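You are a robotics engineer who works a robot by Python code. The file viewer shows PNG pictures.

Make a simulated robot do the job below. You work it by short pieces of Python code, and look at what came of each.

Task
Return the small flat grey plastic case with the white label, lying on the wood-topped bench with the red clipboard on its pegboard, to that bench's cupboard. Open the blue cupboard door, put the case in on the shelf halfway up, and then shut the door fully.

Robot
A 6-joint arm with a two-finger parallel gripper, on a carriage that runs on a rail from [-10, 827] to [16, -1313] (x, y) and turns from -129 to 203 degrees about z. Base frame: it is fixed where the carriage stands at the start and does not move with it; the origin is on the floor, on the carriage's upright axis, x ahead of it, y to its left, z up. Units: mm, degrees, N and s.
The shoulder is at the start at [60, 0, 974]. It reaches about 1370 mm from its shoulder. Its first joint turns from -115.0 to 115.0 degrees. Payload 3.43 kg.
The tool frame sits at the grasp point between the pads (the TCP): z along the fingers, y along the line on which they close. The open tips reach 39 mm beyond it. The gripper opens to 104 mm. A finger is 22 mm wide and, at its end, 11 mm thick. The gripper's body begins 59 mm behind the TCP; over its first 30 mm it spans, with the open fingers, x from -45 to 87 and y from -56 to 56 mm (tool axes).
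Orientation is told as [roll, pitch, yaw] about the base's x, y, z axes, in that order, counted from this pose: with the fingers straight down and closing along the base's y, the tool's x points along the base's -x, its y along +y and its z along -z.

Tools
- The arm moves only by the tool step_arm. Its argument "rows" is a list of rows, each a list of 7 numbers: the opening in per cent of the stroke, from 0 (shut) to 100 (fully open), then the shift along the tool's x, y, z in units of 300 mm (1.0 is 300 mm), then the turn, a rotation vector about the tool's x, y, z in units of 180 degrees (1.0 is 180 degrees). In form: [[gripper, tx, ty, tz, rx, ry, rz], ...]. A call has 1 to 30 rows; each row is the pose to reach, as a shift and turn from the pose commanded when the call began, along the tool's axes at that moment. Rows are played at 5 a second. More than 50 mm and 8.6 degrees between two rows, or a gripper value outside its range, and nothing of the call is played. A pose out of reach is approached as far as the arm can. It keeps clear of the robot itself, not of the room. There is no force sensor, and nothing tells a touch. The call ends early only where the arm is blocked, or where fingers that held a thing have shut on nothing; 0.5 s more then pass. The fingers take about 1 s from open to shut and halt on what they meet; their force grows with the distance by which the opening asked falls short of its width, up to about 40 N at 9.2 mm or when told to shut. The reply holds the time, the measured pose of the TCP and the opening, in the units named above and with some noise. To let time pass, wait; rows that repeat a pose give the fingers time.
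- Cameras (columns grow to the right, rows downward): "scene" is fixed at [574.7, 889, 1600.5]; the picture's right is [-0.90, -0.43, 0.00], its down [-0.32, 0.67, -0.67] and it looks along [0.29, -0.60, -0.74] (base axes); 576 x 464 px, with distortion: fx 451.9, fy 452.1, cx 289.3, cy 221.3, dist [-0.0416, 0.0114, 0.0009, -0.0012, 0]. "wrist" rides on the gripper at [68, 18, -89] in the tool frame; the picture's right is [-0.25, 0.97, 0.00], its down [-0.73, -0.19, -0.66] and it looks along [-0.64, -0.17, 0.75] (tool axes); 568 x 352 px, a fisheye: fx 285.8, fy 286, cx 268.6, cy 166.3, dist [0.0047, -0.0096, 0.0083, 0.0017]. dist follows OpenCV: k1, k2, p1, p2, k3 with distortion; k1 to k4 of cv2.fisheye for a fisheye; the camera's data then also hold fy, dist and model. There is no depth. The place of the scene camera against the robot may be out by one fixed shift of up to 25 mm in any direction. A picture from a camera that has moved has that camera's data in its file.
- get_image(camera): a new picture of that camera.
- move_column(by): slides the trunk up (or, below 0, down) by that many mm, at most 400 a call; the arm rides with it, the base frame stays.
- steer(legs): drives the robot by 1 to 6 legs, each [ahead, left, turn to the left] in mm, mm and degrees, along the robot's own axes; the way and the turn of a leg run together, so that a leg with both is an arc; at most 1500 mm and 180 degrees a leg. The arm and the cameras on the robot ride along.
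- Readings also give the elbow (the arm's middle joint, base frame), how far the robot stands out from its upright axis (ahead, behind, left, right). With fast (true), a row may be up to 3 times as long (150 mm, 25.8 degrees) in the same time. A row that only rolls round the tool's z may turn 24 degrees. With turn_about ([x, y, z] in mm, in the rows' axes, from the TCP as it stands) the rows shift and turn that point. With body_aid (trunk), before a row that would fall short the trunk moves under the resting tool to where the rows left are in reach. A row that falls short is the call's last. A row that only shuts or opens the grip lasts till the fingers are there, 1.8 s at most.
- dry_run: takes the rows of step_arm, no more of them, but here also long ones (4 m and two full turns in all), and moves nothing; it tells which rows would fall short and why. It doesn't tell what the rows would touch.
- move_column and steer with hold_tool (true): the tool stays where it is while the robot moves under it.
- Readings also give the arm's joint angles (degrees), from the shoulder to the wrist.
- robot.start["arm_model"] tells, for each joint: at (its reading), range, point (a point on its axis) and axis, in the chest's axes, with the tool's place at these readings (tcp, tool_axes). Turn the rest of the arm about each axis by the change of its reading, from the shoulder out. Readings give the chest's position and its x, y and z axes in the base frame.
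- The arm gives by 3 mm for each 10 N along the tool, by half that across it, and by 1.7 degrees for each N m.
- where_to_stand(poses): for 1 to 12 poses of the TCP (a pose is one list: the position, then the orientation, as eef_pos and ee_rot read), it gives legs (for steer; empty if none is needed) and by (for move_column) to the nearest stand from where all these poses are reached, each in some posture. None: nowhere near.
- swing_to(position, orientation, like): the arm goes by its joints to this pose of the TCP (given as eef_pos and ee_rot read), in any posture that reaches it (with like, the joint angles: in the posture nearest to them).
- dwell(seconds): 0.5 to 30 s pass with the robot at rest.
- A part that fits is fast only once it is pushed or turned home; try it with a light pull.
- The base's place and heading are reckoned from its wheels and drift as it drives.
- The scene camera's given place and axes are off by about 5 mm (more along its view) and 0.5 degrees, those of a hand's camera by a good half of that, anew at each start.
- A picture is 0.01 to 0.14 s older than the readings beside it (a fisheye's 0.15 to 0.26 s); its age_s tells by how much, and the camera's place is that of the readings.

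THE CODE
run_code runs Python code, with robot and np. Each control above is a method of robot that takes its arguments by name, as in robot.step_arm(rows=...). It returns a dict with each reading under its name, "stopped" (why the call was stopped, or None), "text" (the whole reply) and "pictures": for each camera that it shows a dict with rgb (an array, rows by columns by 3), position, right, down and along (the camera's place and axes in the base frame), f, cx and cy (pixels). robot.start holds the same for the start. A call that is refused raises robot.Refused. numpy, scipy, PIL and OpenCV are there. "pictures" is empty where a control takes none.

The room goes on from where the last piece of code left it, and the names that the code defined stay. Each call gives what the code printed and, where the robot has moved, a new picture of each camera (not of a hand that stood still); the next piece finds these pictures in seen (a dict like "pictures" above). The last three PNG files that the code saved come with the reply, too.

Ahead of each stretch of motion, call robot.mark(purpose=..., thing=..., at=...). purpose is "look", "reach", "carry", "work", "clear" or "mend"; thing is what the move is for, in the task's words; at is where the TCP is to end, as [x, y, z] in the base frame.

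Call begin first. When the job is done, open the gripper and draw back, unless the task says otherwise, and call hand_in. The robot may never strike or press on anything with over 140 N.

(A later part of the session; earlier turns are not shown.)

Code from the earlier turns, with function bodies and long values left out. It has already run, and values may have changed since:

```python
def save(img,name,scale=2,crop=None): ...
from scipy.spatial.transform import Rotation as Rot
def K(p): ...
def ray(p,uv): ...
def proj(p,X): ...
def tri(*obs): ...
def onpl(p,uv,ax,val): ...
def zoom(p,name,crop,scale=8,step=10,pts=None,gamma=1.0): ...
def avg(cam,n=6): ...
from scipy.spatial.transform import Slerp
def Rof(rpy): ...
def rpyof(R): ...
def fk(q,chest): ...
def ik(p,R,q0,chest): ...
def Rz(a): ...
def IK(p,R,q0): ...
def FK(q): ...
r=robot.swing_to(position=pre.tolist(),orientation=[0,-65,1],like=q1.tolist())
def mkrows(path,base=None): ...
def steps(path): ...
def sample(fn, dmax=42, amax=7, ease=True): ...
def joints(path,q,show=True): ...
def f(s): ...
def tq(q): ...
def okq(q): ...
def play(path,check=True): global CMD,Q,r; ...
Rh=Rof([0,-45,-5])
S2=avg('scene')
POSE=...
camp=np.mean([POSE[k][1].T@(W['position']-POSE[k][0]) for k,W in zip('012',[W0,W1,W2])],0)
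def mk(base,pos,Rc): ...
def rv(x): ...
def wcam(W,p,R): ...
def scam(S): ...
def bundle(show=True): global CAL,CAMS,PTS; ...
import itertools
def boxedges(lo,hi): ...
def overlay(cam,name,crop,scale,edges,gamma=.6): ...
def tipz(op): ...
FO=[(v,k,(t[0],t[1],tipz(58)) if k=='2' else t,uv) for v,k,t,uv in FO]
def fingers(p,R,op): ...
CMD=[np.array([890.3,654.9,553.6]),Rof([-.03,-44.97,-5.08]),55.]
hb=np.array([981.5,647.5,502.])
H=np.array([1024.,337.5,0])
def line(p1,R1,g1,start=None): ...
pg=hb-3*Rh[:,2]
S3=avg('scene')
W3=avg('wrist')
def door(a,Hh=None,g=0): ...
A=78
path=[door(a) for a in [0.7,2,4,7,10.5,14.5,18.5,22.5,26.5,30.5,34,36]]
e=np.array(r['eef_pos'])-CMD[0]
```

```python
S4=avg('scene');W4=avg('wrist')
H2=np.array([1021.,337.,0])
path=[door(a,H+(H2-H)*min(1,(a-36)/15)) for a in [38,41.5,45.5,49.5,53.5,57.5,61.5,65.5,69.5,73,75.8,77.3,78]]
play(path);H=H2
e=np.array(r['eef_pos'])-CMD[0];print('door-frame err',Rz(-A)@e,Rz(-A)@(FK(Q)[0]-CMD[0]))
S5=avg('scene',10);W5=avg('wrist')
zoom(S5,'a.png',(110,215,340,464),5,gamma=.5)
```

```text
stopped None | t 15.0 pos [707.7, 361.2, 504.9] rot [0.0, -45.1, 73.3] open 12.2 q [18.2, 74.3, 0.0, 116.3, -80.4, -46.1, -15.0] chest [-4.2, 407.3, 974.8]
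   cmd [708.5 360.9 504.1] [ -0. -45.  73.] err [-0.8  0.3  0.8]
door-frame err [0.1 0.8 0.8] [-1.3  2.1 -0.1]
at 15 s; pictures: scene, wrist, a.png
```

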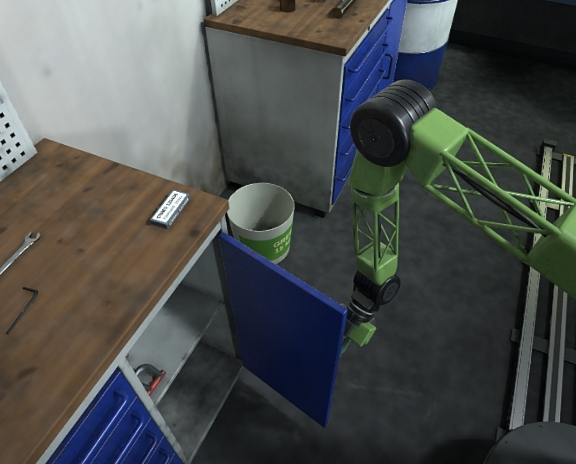

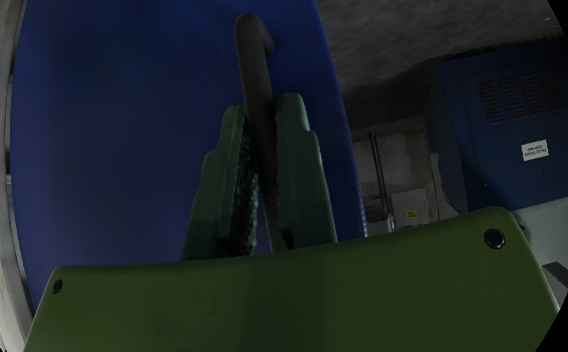

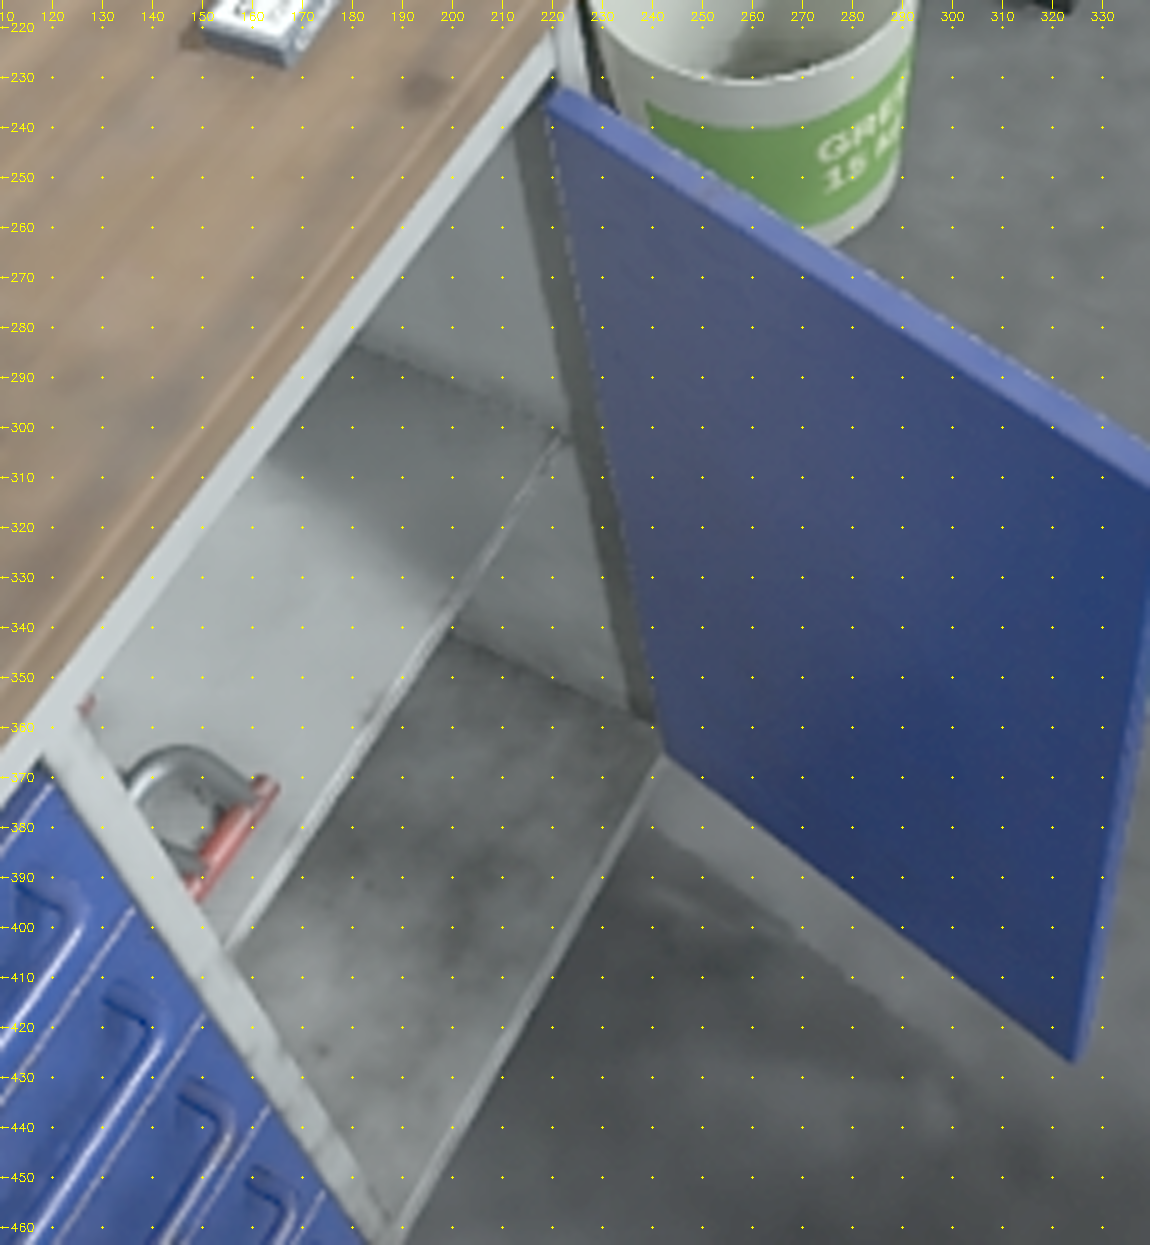

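```python
SC=scam(S5)
print('wall/floor',onpl(SC,(200,341.5),2,110),onpl(SC,(235,357.5),2,110))
for y in(328,333):print('shelf',onpl(SC,(221,300.5),1,y),onpl(SC,(181,283.5),1,y+2))
for nm,uv in dict(edge1=(220,302),edge2=(153.5,402),sh_tip=(163,370.5),sh_bow=(146,364),sh2=(127,354),sh_far=(135,371)).items(): print(nm,onpl(SC,uv,2,465))
print('door top',[onpl(SC,uv,2,798) for uv in [(222.5,232),(219,235.5),(347.5,309),(345,314.5)]])
zoom(S5,'a.png',(300,280,400,380),8,gamma=.6)
zoom(W5,'b.png',(0,0,568,352),2,step=50,gamma=.5)
```

```text
wall/floor [1205.   339.9  110. ] [1060.6  338.7  110. ]
shelf [1077.9  328.   450.5] [1218.8  330.   453.1]
shelf [1073.5  333.   460.6] [1213.1  335.   463.2]
edge1 [1071.6  340.9  465. ]
edge2 [1069.3  663.4  465. ]
sh_tip [1097.1  585.1  465. ]
sh_bow [1148.5  590.   465. ]
sh2 [1212.5  589.3  465. ]
sh_far [1162.6  618.4  465. ]
door top [array([1020.8,  337.9,  798. ]), array([1022.6,  350.6,  798. ]), array([683. , 407.3, 798. ]), array([683.1, 421.4, 798. ])]
at 15 s; pictures: a.png, b.png
```

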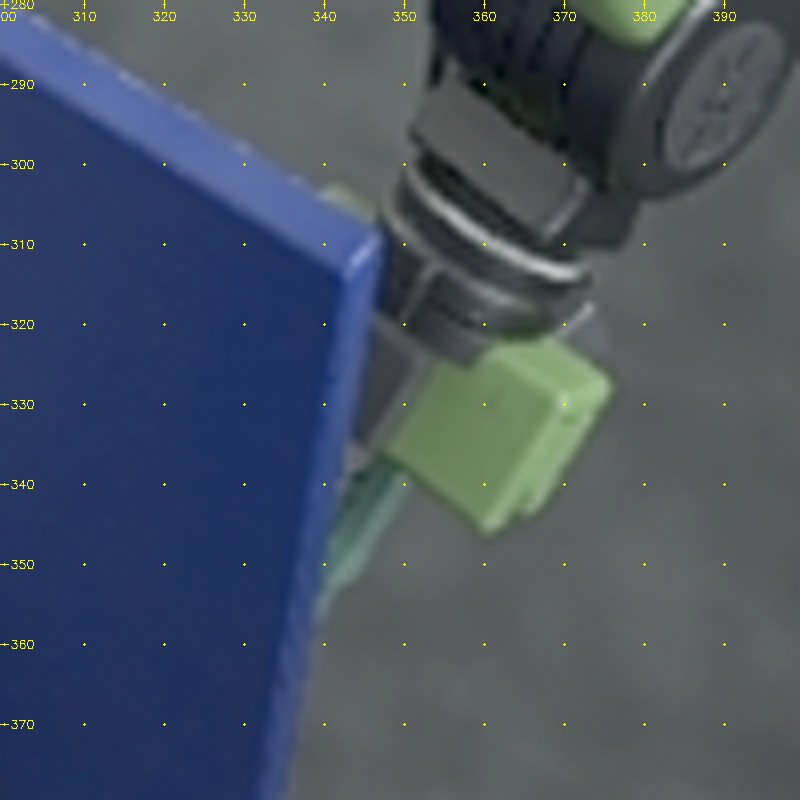

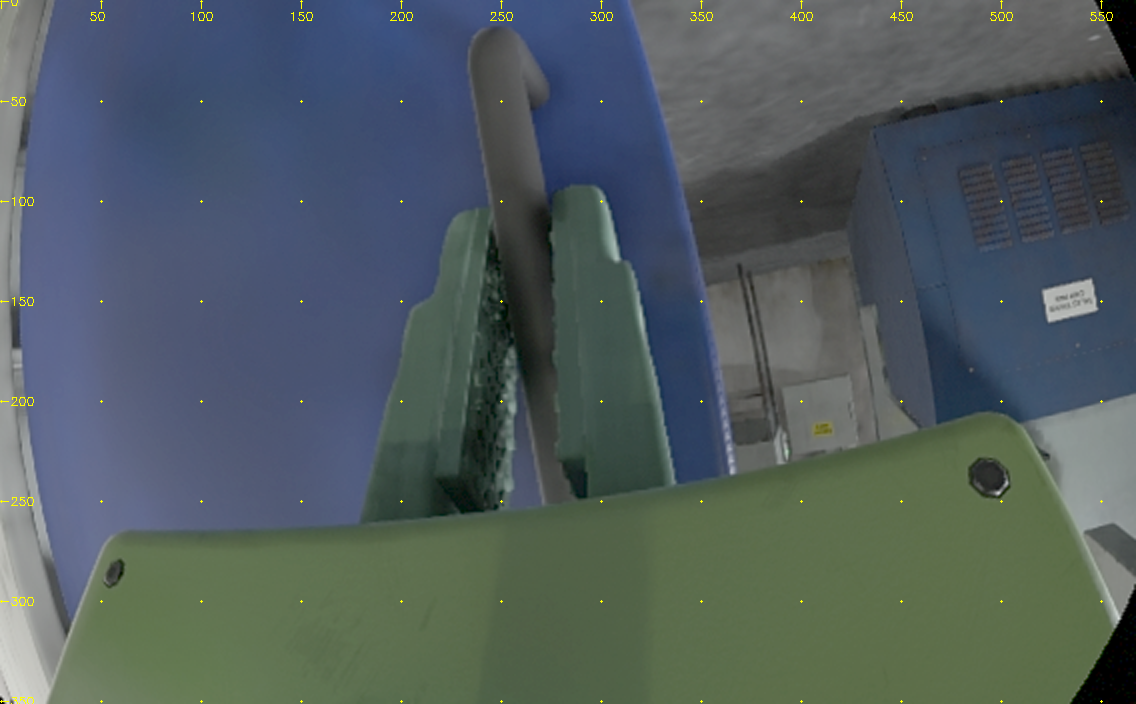

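```python
from scipy.interpolate import BSpline
CH=np.array([-4.6,407.2,974.5])
def spline(ctrl):
    # ctrl rows: x,y,z,pitch,yaw,grip ; starts at the present command
    a=rpyof(CMD[1]);C=np.array([[*CMD[0],a[1],a[2],CMD[2]]]+list(ctrl),float);n=len(C);k=min(3,n-1)
    b=BSpline(np.r_[[0]*k,np.linspace(0,1,n-k+1),[1]*k],C,k)
    def fn(s):
        v=b(min(s,1));return v[:3],Rof([0,v[3],v[4]]),float(np.clip(v[5],0,100))
    return fn
def boxpts(lo,hi,st=8):
    return np.array(list(itertools.product(*[np.linspace(a,b,max(2,int(abs(b-a)/st)+1)) for a,b in zip(lo,hi)])))
BODY=np.r_[boxpts([-25,-62,-105],[25,62,-52],15),boxpts([-45,-25,-110],[0,25,-59],15),boxpts([55,0,-120],[98,40,-78],15),boxpts([-38,-38,-170],[38,38,-105],19)]
def dbox(P,lo,hi):
    d=np.maximum(np.array(lo)-P,P-np.array(hi));return np.linalg.norm(np.maximum(d,0),axis=1)+np.minimum(d.max(1),0)
SHZ=460
def clear(path,q,ang,held=None):
    best={}
    for i,(p,R,g) in enumerate(path):
        q,e=IK(p,R,q);op=41 if held is not None else max(g*1.04,12)
        F=np.r_[boxpts([-11,op/2,tipz(op)-90],[11,op/2+13,tipz(op)]),boxpts([-11,-op/2,tipz(op)-90],[11,-op/2-13,tipz(op)])]
        pts=FK(q)[2];d=(pts[5]-pts[4]);d/=np.linalg.norm(d)
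        parts={'fing':(F@R.T+p,0),'body':(BODY@R.T+p,0),'wrist':(pts[5][None],70),'fore':(np.linspace(pts[5]-460*d,pts[5],20),55),'elbow':(pts[3][None],120)}
        if held is not None: parts['case']=(held@R.T+p,0)
        for nm,(P,rad) in parts.items():
            B=(P-H)@Rz(.73);D=(P-H)@Rz(.73+ang)
            obs={'top':dbox(B,[-8,-32,845],[700,1500,877.5]),'lintel':dbox(B,[0,-22,800],[700,1500,850]),'sideR':dbox(B,[0,-22,0],[700,0,850]),'sideL':dbox(B,[0,344,0],[700,1500,850]),'drawerh':dbox(B,[-45,400,0],[700,1500,800]),
                 'shelf':dbox(B,[50,0,SHZ-15],[700,344,SHZ]),'shackle':dbox(B,[70,243,SHZ],[400,344,SHZ+30]),'door':dbox(D,[0,0,110],[18,345,799]),'handle':dbox(D,[-42,305,434],[0,317,566])}
            for o,dd in obs.items():
                v=dd.min()-rad
                if v<best.get((nm,o),(1e9,))[0]: best[(nm,o)]=(round(float(v),1),i)
    print(sorted([(v,k) for k,v in best.items() if v[0]<70]))
cc=np.mean([PTS[k] for k in PTS if k.startswith('case')],0);cyaw=95.4
Rc=Rof([0,-45,cyaw]);u=Rz(cyaw)@[1,0,0]
pgc=np.r_[cc[:2],877.5+31.5]-12*u;prec=pgc-60*u+[0,0,55];print(pgc,prec)
p0=CMD[0].copy();CMD0=list(CMD);CMD[2]=50.
fn=spline([[700,333,525,-45,73,50],[700,331,620,-45,73,52],[735,322,790,-45,78,56],[890,308,990,-45,88,60],[1050,305,1000,-45,94,62],[*prec,-45,cyaw,62]])
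CMD[2]=0.
path=[(CMD[0],CMD[1],50.)]+sample(fn);print(len(path),steps(path));joints(path,Q);clear(path,Q,A)
print(robot.dry_run(rows=mkrows(path))['text'])
```

```text
[1111.9  378.2  909. ] [1117.5  318.5  964. ]
21 (np.float64(41.06813921181165), np.float64(1.7340191388417565))
[708.5 360.9 504.1] [ -0. -45.  73.] 50 [ 18.1  74.3   0.  116.2 -80.1 -45.9 -14.8] 
[705.1 349.8 515.7] [ -0. -45.  73.] 50 [ 19.1  73.3   0.  116.9 -81.4 -45.6 -14.3] 
[702.  337.2 545.6] [  0.  -45.   73.1] 51 [ 20.3  70.7   0.  118.4 -83.7 -45.3 -12.8] 
[702.6 331.8 586.3] [  0.  -45.   73.3] 51 [ 20.7  67.1   0.  120.  -86.4 -45.  -10. ] 
[706.1 329.9 627.1] [  0.  -45.   73.9] 52 [ 20.8  63.5   0.  121.  -89.5 -44.9  -6.4] 
[712.1 328.2 667.7] [  0.  -45.   74.7] 53 [ 20.7  59.9   0.  121.3 -93.6 -44.9  -1.7] 
[721.1 326.2 707.7] [  0.  -45.   75.8] 54 [ 20.6  56.5   0.  120.8 -98.4 -45.3   3.7] 
[733.7 324.  746.8] [  0. -45.  77.] 55 [  20.4   53.4    0.   119.5 -103.7  -46.3    9.8] 
[749.8 321.8 784.5] [  0.  -45.   78.4] 56 [  20.1   50.6    0.   117.3 -109.1  -47.8   16.2] 
[769.2 319.5 820.6] [  0.  -45.   79.9] 57 [  19.7   48.4    0.   114.4 -114.2  -50.    22.4] 
[791.6 317.3 854.9] [  0.  -45.   81.5] 57 [  19.2   46.7    0.   110.8 -119.   -52.7   28.3] 
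[817.  315.1 887.1] [  0.  -45.   83.1] 58 [  18.7   45.7    0.   106.4 -123.1  -55.9   33.7] 
[845.6 312.9 916.5] [  0.  -45.   84.8] 59 [  18.2   45.3    0.   101.4 -126.7  -59.5   38.5] 
[877.4 311.  942.4] [  0.  -45.   86.5] 59 [  17.6   45.6    0.    95.6 -129.7  -63.4   42.9] 
[912.5 309.2 963.5] [  0.  -45.   88.2] 60 [  17.    46.8    0.    89.1 -132.2  -67.4   46.9] 
[950.7 307.9 978.6] [  0.  -45.   89.9] 61 [  16.3   48.8    0.    81.7 -134.2  -71.7   50.5] 
[990.8 307.5 987. ] [  0.  -45.   91.6] 61 [  15.6   51.7    0.    73.5 -135.7  -75.9   53.8] 
[1031.8  308.6  988.2] [  0. -45.  93.] 62 [  14.9   55.3    0.    64.6 -136.8  -80.2   57.1] 
[1072.2  311.7  981.7] [  0.  -45.   94.3] 62 [  14.1   59.8    0.    54.7 -137.4  -84.5   60.5] 
[1102.9  315.8  971.1] [  0.  -45.   95.1] 62 [  13.5   63.9    0.    46.  -137.7  -87.9   63.5] 
[1117.5  318.5  964. ] [  0.  -45.   95.4] 62 [  13.2   66.3    0.    41.3 -137.7  -89.7   65.1] 
[((5.4, 0), ('fing', 'door')), ((13.0, 0), ('body', 'handle')), ((17.2, 0), ('fing', 'handle')), ((45.0, 0), ('body', 'door')), ((56.0, 20), ('fing', 'top'))]
every row is in reach
at 15 s; pictures: scene, wrist
```

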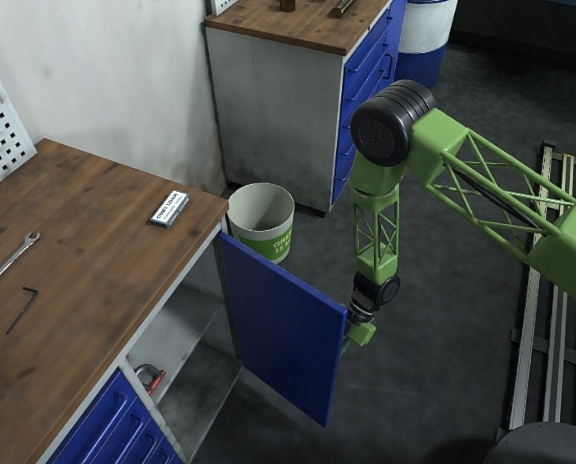

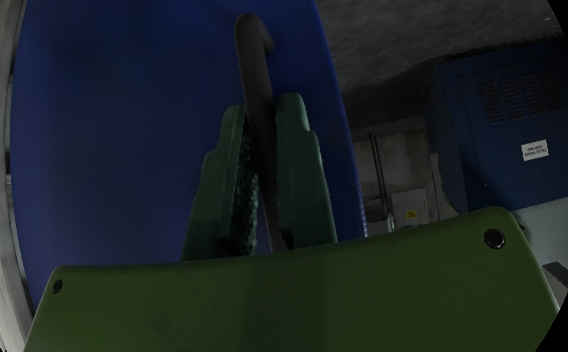

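```python
OPENPOSE=[CMD[0].copy(),CMD[1].copy()]
robot.mark(purpose="clear",thing="blue cupboard door handle",at=CMD[0].round().tolist())
play([(CMD[0],CMD[1],42.)])
fn=spline([[700,333,525,-45,73,42],[700,331,620,-45,73,46],[735,322,790,-45,78,56],[890,308,990,-45,88,62],[1050,305,1000,-45,94,62],[*prec,-45,cyaw,62]])
path=sample(fn)
robot.mark(purpose="reach",thing="small flat grey plastic case",at=pgc.round().tolist())
play(path)
S6=avg('scene');W6=avg('wrist')
def casebox(c,yaw,L=99,Wd=41,z0=877.5,z1=895): return [(np.r_[c[:2],0]+Rz(yaw)@a,np.r_[c[:2],0]+Rz(yaw)@b) for a,b in boxedges([-L/2,-Wd/2,z0],[L/2,Wd/2,z1])]
print(FK(Q)[0],W6['position']-CMD[1]@camp)
overlay(wcam(W6,*CMD[:2]),'a.png',(180,0,360,130),6,casebox(cc,cyaw),gamma=.9)
overlay(scam(S6),'b.png',(130,110,240,240),8,fingers(*CMD[:2],r['opening'])+casebox(cc,cyaw),gamma=.8)
```

```text
stopped None | t 15.7 pos [709.7, 361.1, 503.3] rot [0.0, -45.1, 73.3] open 43.6 q [18.1, 74.4, 0.0, 116.0, -80.6, -46.0, -14.5] chest [-4.1, 407.3, 974.8]
   cmd [708.5 360.9 504.1] [ -0. -45.  73.] err [ 1.2  0.2 -0.8]
stopped None | t 20.2 pos [1118.4, 318.2, 962.3] rot [0.3, -44.8, 95.3] open 63.9 q [13.1, 66.5, 0.0, 40.7, -138.0, -90.1, 65.4] chest [-4.2, 407.3, 974.8]
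   cmd [1117.5  318.5  964. ] [  0.  -45.   95.4] err [ 0.9 -0.3 -1.7]
[1118.4  319.1  963.4] [1117.3  316.7  962.5]
at 20 s; pictures: scene, wrist, a.png, b.png
```

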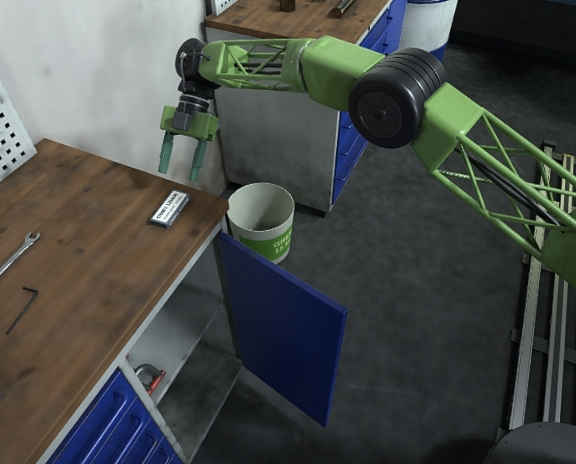

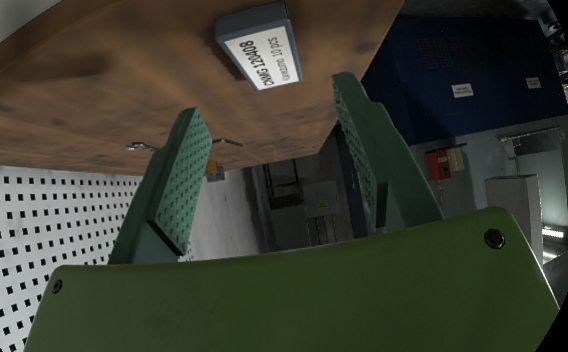

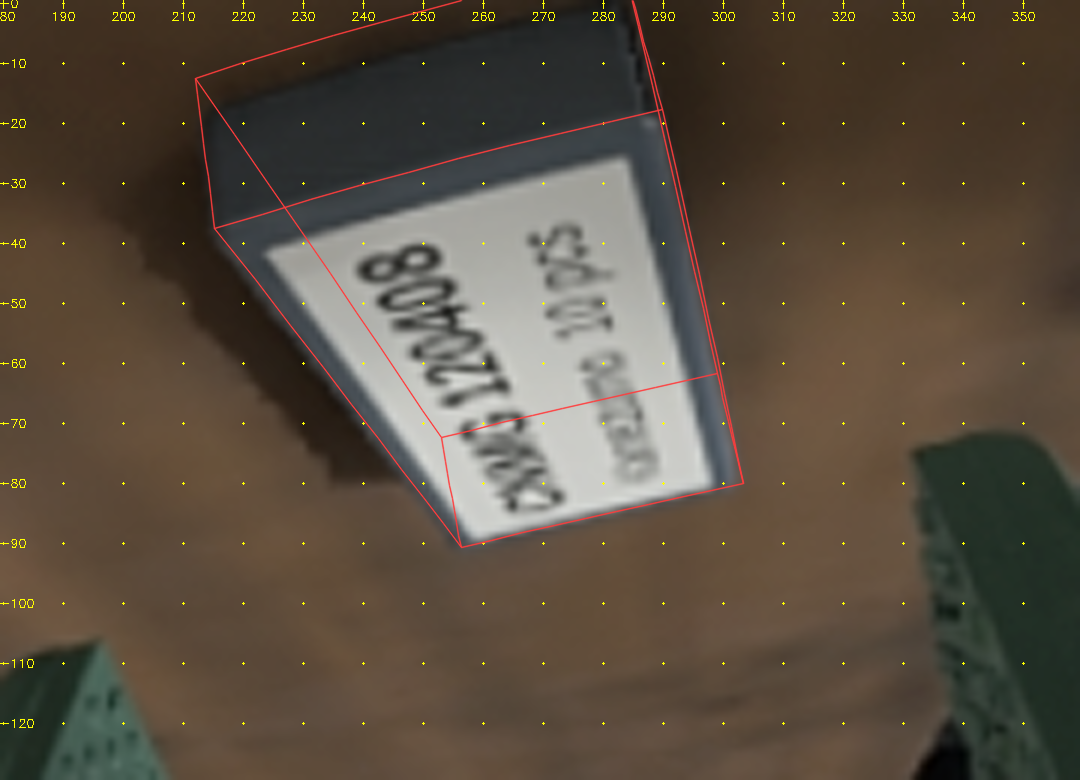

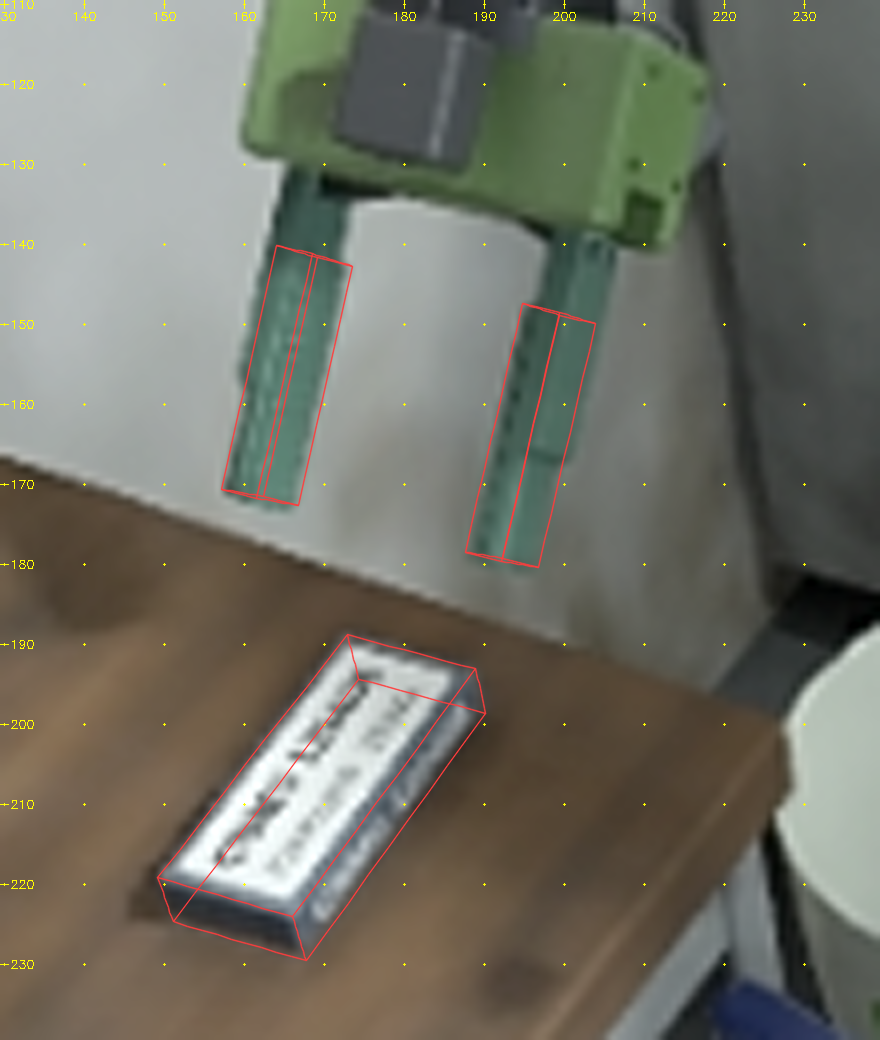

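```python
WC=wcam(W6,*CMD[:2])
top=np.array([onpl(WC,uv,2,895.2) for uv in [(215,39),(290.3,18.5),(303.3,80.3),(255.5,91.5)]]);print(top,top.mean(0))
print('bottom',onpl(WC,(214,18),1,top[0,1]),onpl(WC,(250,7),1,top[:2,1].mean()))
d=top[2:].mean(0)-top[:2].mean(0);print('yaw',np.degrees(np.arctan2(d[1],d[0])))
c2=(top.mean(0)+cc)/2;assert np.linalg.norm(c2-cc)<3
pgc=np.r_[c2[:2],911.3]-12*u
fn=spline([[*(pgc-25*u+[0,0,38]),-45,cyaw,60],[*(pgc-5*u+[0,0,16]),-45,cyaw,53],[*pgc,-45,cyaw,53]])
path=sample(fn,dmax=18)+[(pgc,Rc,0)]
robot.mark(purpose="reach",thing="small flat grey plastic case",at=pgc.round().tolist())
play(path)
S7=avg('scene');W7=avg('wrist')
overlay(wcam(W7,*CMD[:2]),'a.png',(130,10,380,200),4,casebox(c2,cyaw,z0=880.5),gamma=.8)
overlay(scam(S7),'b.png',(130,130,240,240),8,fingers(*CMD[:2],r['opening']),gamma=.8)
```

```text
[[1136.3  343.9  895.2]
 [1094.8  339.5  895.2]
 [1085.7  437.6  895.2]
 [1127.4  442.5  895.2]] [1111.1  390.9  895.2]
bottom [1135.3  343.9  881. ] [1114.3  341.7  880.9]
yaw 95.22856948826896
stopped None | t 22.8 pos [1114.0, 379.1, 910.1] rot [0.1, -44.9, 95.5] open 42.0 q [10.1, 66.2, 0.0, 48.4, -136.5, -82.8, 62.5] chest [-4.1, 407.3, 974.8]
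   cmd [1112.   378.6  911.3] [  0.  -45.   95.4] err [ 2.   0.5 -1.2]
at 23 s; pictures: scene, wrist, a.png, b.png
```

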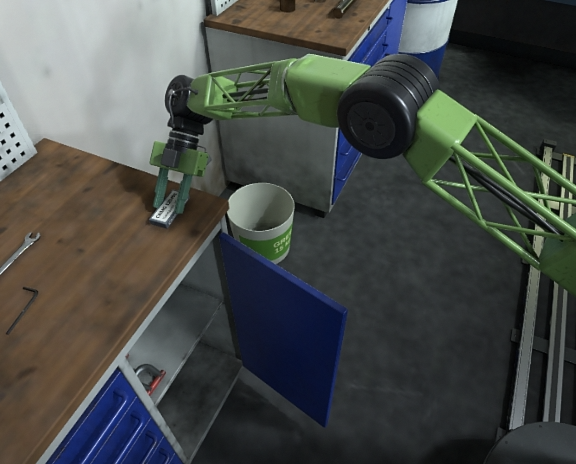

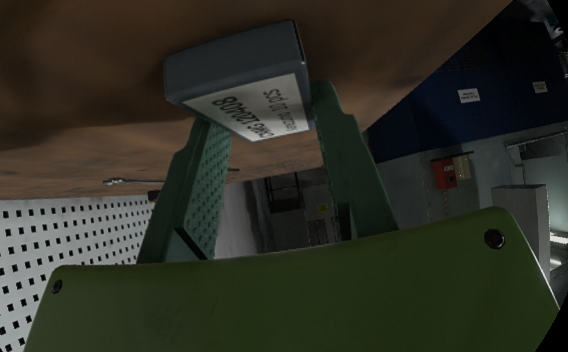

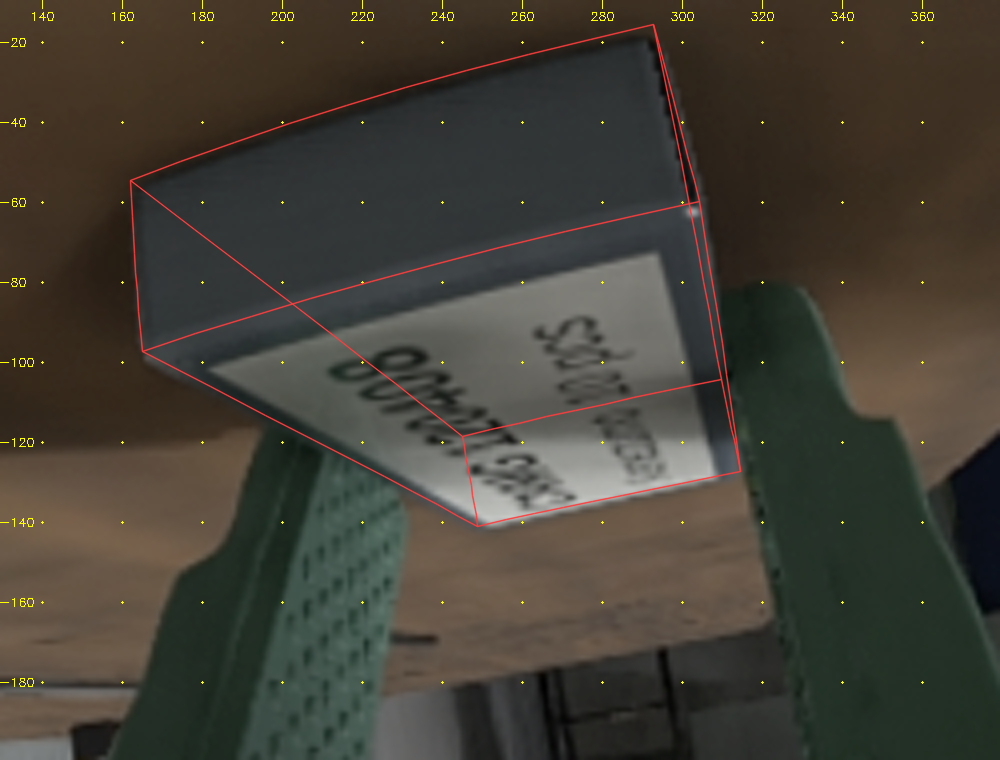

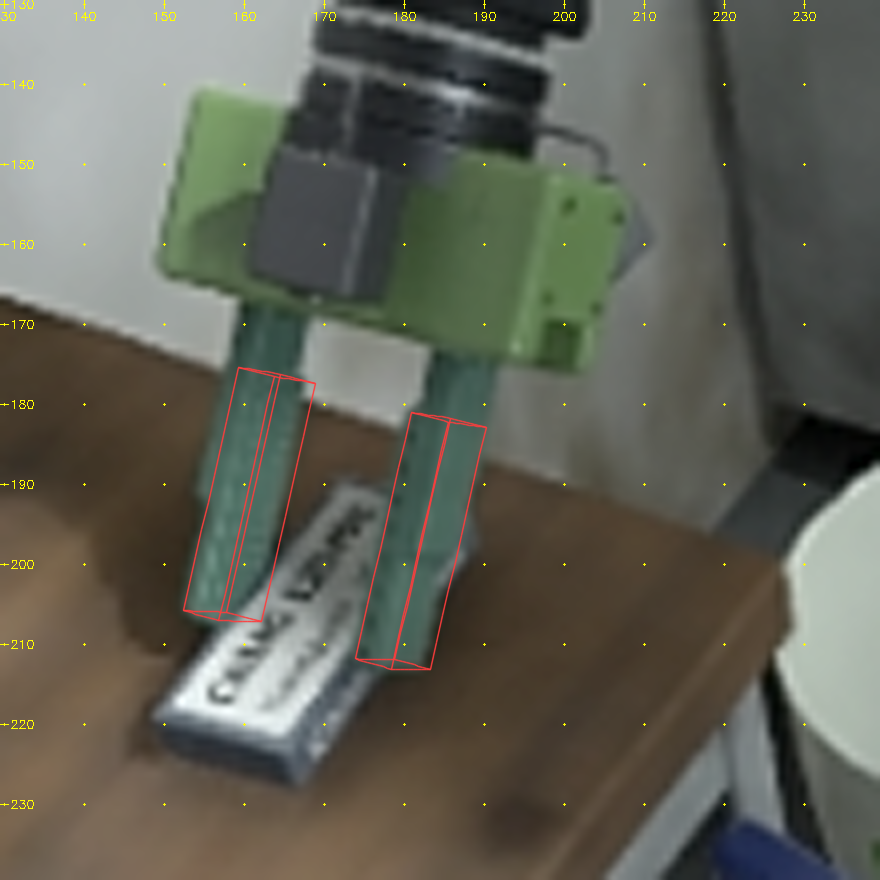

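```python
HELD=((boxpts([-50,-20.5,881],[50,20.5,895.3])@Rz(cyaw).T+np.r_[c2[:2],0])-CMD[0])@CMD[1]
HELDE=[(CMD[1].T@(a-CMD[0]),CMD[1].T@(b-CMD[0])) for a,b in casebox(c2,cyaw,z0=881)]
prep=np.array([975,505,555.])
fn=spline([[1112,379,975,-45,95,0],[1040,420,1010,-45,72,0],[905,505,985,-45,25,0],[885,530,810,-45,-1,0],[890,525,590,-45,-1,0],[*prep,-45,-1,0]])
path=sample(fn,dmax=38,amax=6.5);print(len(path),steps(path));joints(path,Q);clear(path,Q,A,HELD)
print(robot.dry_run(rows=mkrows(path))['text'])
Rp=Rof([0,-45,-1]);clear([(np.array([1148,490,z]),Rp,0) for z in (491,510)],[-5,78,0,75,8,-20,-4],A,HELD)
```

```text
25 (np.float64(37.778544171928), np.float64(6.462687034116531))
[1111.3  379.1  926.4] [  0.  -45.   95.1] 0 [  10.1   65.1    0.    49.  -136.4  -82.8   62.9] 
[1104.   383.4  955.2] [  0.  -45.   92.6] 0 [  10.1   62.2    0.    52.3 -135.5  -80.9   64.4] 
[1085.   394.5  979.7] [  0.  -45.   86.3] 0 [   9.8   57.3    0.    60.9 -132.9  -74.    65.8] 
[1065.4  406.1  990.4] [  0.  -45.   79.9] 0 [   9.3   53.4    0.    69.  -129.7  -66.8   66.7] 
[1045.9  417.7  995.6] [  0.  -45.   73.4] 0 [   8.7   50.     0.    76.3 -126.   -59.8   67.2] 
[1026.6  429.3  997.9] [  0.  -45.   66.9] 0 [   8.    47.1    0.    82.9 -121.6  -53.    67.3] 
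[1007.7  440.9  998.1] [  0.  -45.   60.5] 0 [   7.    44.6    0.    88.9 -116.3  -46.5   66.8] 
[989.2 452.4 996.1] [ -0. -45.  54.] 0 [   5.9   42.5    0.    94.5 -109.8  -40.3   65.3] 
[971.2 463.7 991.8] [  0.  -45.   47.5] 0 [   4.5   40.7    0.    99.5 -101.7  -34.4   62.4] 
[954.1 474.8 984.7] [  0.  -45.   41.1] 0 [  3.   39.4   0.  104.  -91.  -29.1  57.4] 
[938.  485.4 974.2] [ -0.  -45.   34.6] 0 [  1.2  38.6   0.  108.1 -76.9 -24.8  49.1] 
[923.4 495.5 959. ] [ -0.  -45.   28.2] 0 [ -0.7  38.4   0.  111.7 -58.7 -22.   37. ] 
[911.  504.7 937.3] [  0.  -45.   21.7] 0 [ -2.7  39.1   0.  114.7 -37.7 -21.4  22.5] 
[900.9 512.9 905.8] [ -0.  -45.   15.3] 0 [ -4.7  40.8   0.  117.1 -17.8 -23.5   9.4] 
[894.7 518.7 869. ] [  0.  -45.   10.1] 0 [ -6.4  43.5   0.  118.5  -4.9 -26.9   2.1] 
[891.5 522.2 831.5] [ -0.  -45.    6.4] 0 [ -7.5  46.4   0.  119.    2.3 -30.4  -0.8] 
[889.8 524.2 793.8] [  0.  -45.    3.9] 0 [ -8.2  49.5   0.  119.1   6.4 -33.6  -1.8] 
[889.2 525.3 756.1] [  0.  -45.    2.1] 0 [ -8.7  52.7   0.  118.7   8.6 -36.5  -1.8] 
[890.1 525.6 718.3] [ -0.  -45.    0.8] 0 [ -9.   56.    0.  117.9   9.9 -39.   -1.5] 
[893.7 524.8 680.7] [ -0. -45.  -0.] 0 [ -9.1  59.2   0.  116.6  10.5 -40.8  -1.1] 
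[901.7 522.9 643.9] [  0.  -45.   -0.5] 0 [ -8.9  62.5   0.  114.5  10.7 -42.   -0.8] 
[915.8 519.3 609.1] [  0.  -45.   -0.9] 0 [ -8.5  65.6   0.  111.4  10.5 -42.   -0.8] 
[938.  513.8 579.2] [ -0. -45.  -1.] 0 [ -7.9  68.3   0.  107.4  10.2 -40.8  -1.1] 
[961.7 508.1 561.4] [  0. -45.  -1.] 0 [ -7.2  70.2   0.  103.5   9.9 -38.7  -1.5] 
[975. 505. 555.] [ -0. -45.  -1.] 0 [ -6.8  70.9   0.  101.4   9.8 -37.4  -1.8] 
[((18.6, 0), ('case', 'top')), ((21.3, 0), ('fing', 'top')), ((40.7, 24), ('wrist', 'door')), ((46.1, 0), ('case', 'lintel')), ((46.1, 0), ('case', 'sideR')), ((48.8, 0), ('fing', 'lintel')), ((51.7, 24), ('fore', 'door')), ((60.4, 24), ('body', 'door')), ((61.6, 0), ('body', 'top'))]
every row is in reach
[((0.7, 0), ('case', 'shelf')), ((3.4, 0), ('fing', 'shelf')), ((30.3, 1), ('fore', 'lintel')), ((34.5, 0), ('body', 'shackle')), ((43.3, 0), ('body', 'shelf')), ((44.3, 1), ('fore', 'top')), ((50.4, 0), ('fore', 'door')), ((57.7, 0), ('fing', 'shackle')), ((59.8, 0), ('wrist', 'door'))]
at 23 s; pictures: scene, wrist
```

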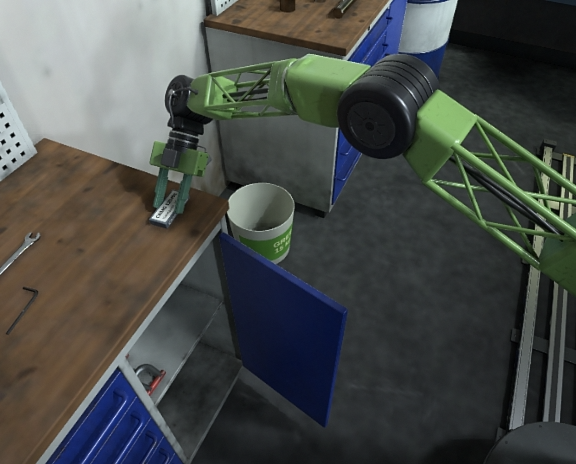

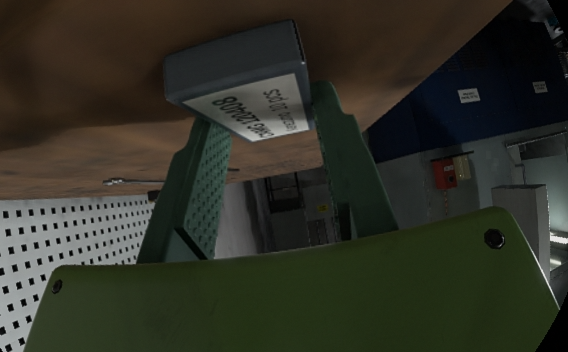

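```python
prep=np.array([990,508,550.])
fn=spline([[1112,379,975,-45,95,0],[1040,420,1005,-45,72,0],[900,505,975,-45,27,0],[885,535,800,-45,1,0],[895,530,590,-45,-1,0],[*prep,-45,-1,0]])
path=sample(fn,dmax=38,amax=5.8);print(len(path));clear(path,Q,A,HELD)
robot.mark(purpose="carry",thing="small flat grey plastic case",at=[1145,492,491])
play(path)
S8=avg('scene',10);W8=avg('wrist',10)
print(FK(Q)[0],W8['position']-CMD[1]@camp)
def held(): return [(CMD[0]+CMD[1]@a,CMD[0]+CMD[1]@b) for a,b in HELDE]
overlay(wcam(W8,*CMD[:2]),'a.png',(0,0,568,280),3,held(),gamma=.45)
overlay(scam(S8),'b.png',(110,260,300,464),5,held(),gamma=.6)
```

```text
26
[((18.7, 0), ('case', 'top')), ((21.4, 0), ('fing', 'top')), ((46.2, 0), ('case', 'lintel')), ((46.2, 0), ('case', 'sideR')), ((46.6, 25), ('wrist', 'door')), ((48.9, 0), ('fing', 'lintel')), ((56.6, 25), ('fore', 'door')), ((61.6, 0), ('body', 'top')), ((61.9, 25), ('case', 'shelf')), ((62.6, 18), ('body', 'door'))]
stopped None | t 28.6 pos [990.2, 507.3, 548.8] rot [0.0, -44.7, -0.5] open 42.0 q [-6.8, 71.6, 0.0, 99.0, 9.7, -35.5, -2.2] chest [-4.1, 407.3, 974.8]
   cmd [990. 508. 550.] [ -0. -45.  -1.] err [ 0.2 -0.7 -1.2]
[990.2 508.  549.9] [989.  506.5 548.9]
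at 29 s; pictures: scene, wrist, a.png, b.png
```

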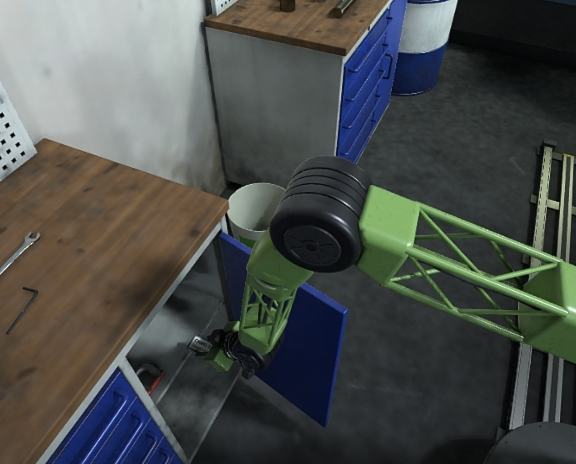

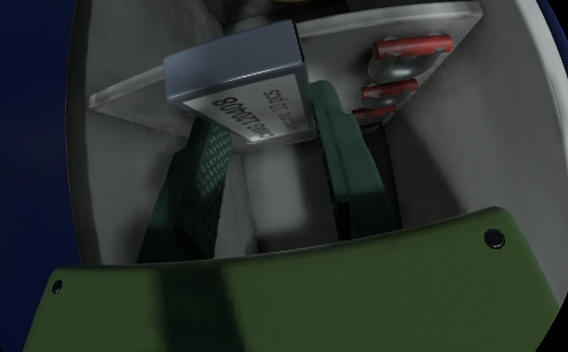

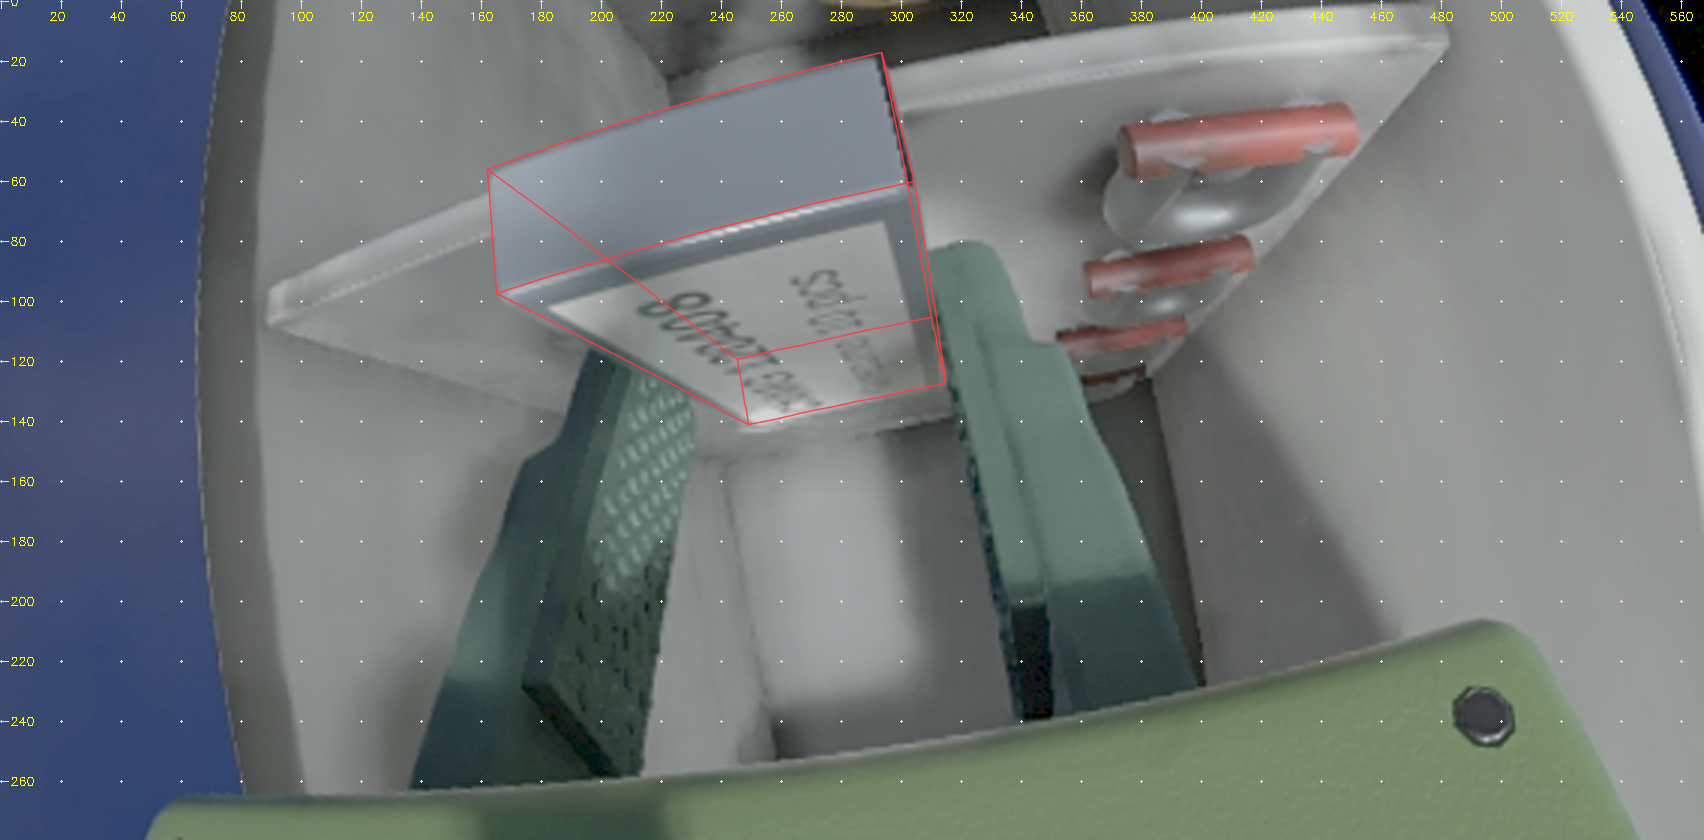

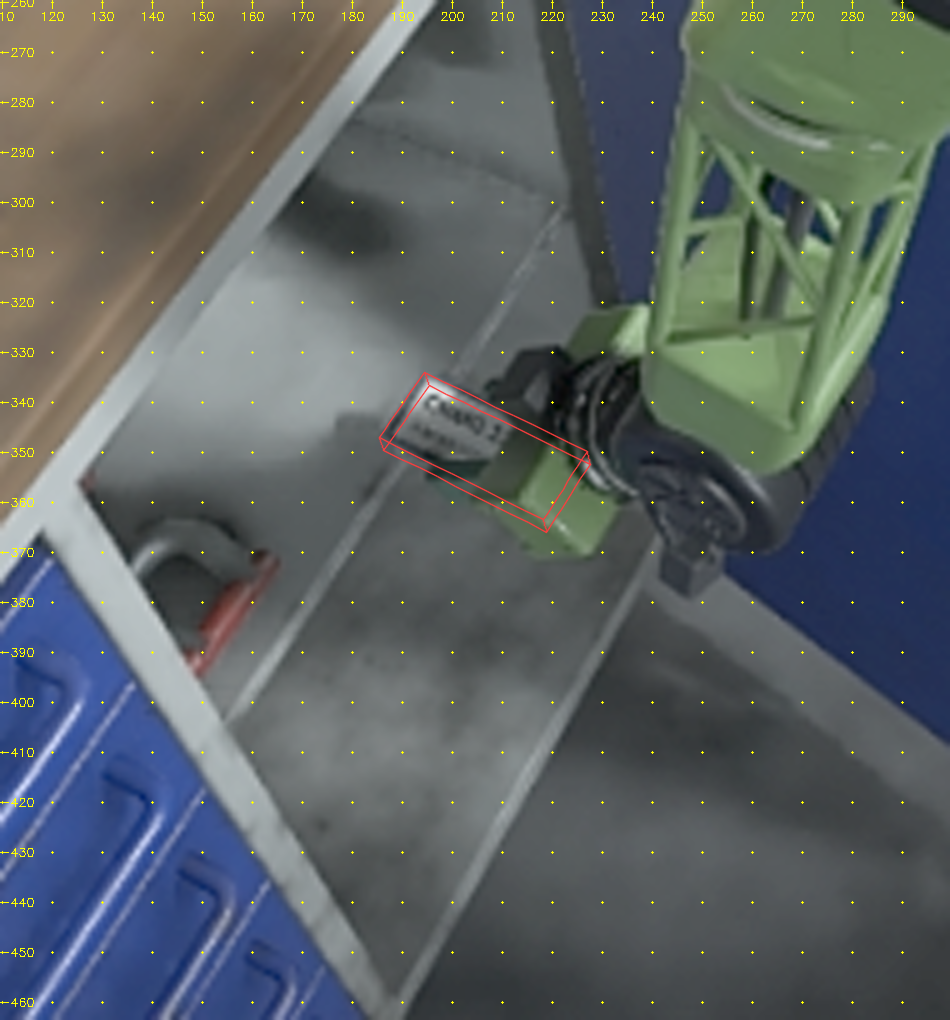

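```python
WC=wcam(W8,CMD[0]+[0,0,-.6],Rof([0,-44.9,-.85]))
print('corner',tri((SC,(221,300.5)),(WC,(89,108))))
print('pin end',tri((SC,(163,371.5)),(WC,(376,50))))
for z in [455,460,465,470,475]:
    print(z,'S',[onpl(SC,uv,2,z)[:2] for uv in [(220,302),(182,359),(153.3,402)]],'W',[onpl(WC,uv,2,z)[:2] for uv in [(89,108),(160,78.5),(302,37.5),(380,23.5),(482,14)]],'back',[onpl(WC,uv,2,z)[:2] for uv in [(241,153),(383,125)]])
zoom(W8,'a.png',(290,0,500,110),6,gamma=.6)
zoom(S5,'b.png',(130,335,210,415),12,gamma=.7)
```

```text
corner (array([1072.1,  333. ,  462.1]), [1.1, 1.1])
pin end (array([1091.6,  589.4,  473.8]), [0.4, 0.4])
455 S [array([1075.9,  336. ]), array([1074.8,  533.5]), array([1074.1,  661.5])] W [array([1084.5,  318.6]), array([1083.6,  409.3]), array([1084. ,  533.6]), array([1083.9,  597.3]), array([1082.6,  697.2])] back [array([1613.8,  321.4]), array([1625.8,  706.6])]
460 S [array([1073.7,  338.4]), array([1072.6,  535. ]), array([1071.9,  662.6])] W [array([1075.3,  328.2]), array([1074.4,  414.7]), array([1074.8,  533.4]), array([1074.7,  594.1]), array([1073.5,  689.4])] back [array([1580.5,  330.8]), array([1591.9,  698.4])]
465 S [array([1071.6,  340.9]), array([1070.4,  536.6]), array([1069.8,  663.6])] W [array([1066.1,  337.7]), array([1065.3,  420.1]), array([1065.6,  533.1]), array([1065.5,  591. ]), array([1064.3,  681.7])] back [array([1547.2,  340.2]), array([1558. ,  690.3])]
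470 S [array([1069.4,  343.3]), array([1068.2,  538.2]), array([1067.6,  664.6])] W [array([1056.9,  347.3]), array([1056.1,  425.5]), array([1056.4,  532.9]), array([1056.3,  587.8]), array([1055.2,  674. ])] back [array([1513.8,  349.6]), array([1524.1,  682.1])]
475 S [array([1067.2,  345.8]), array([1066.1,  539.8]), array([1065.4,  665.6])] W [array([1047.7,  356.8]), array([1046.9,  430.9]), array([1047.2,  532.6]), array([1047.1,  584.6]), array([1046.1,  666.3])] back [array([1480.5,  359.1]), array([1490.2,  674. ])]
at 29 s; pictures: a.png, b.png
```

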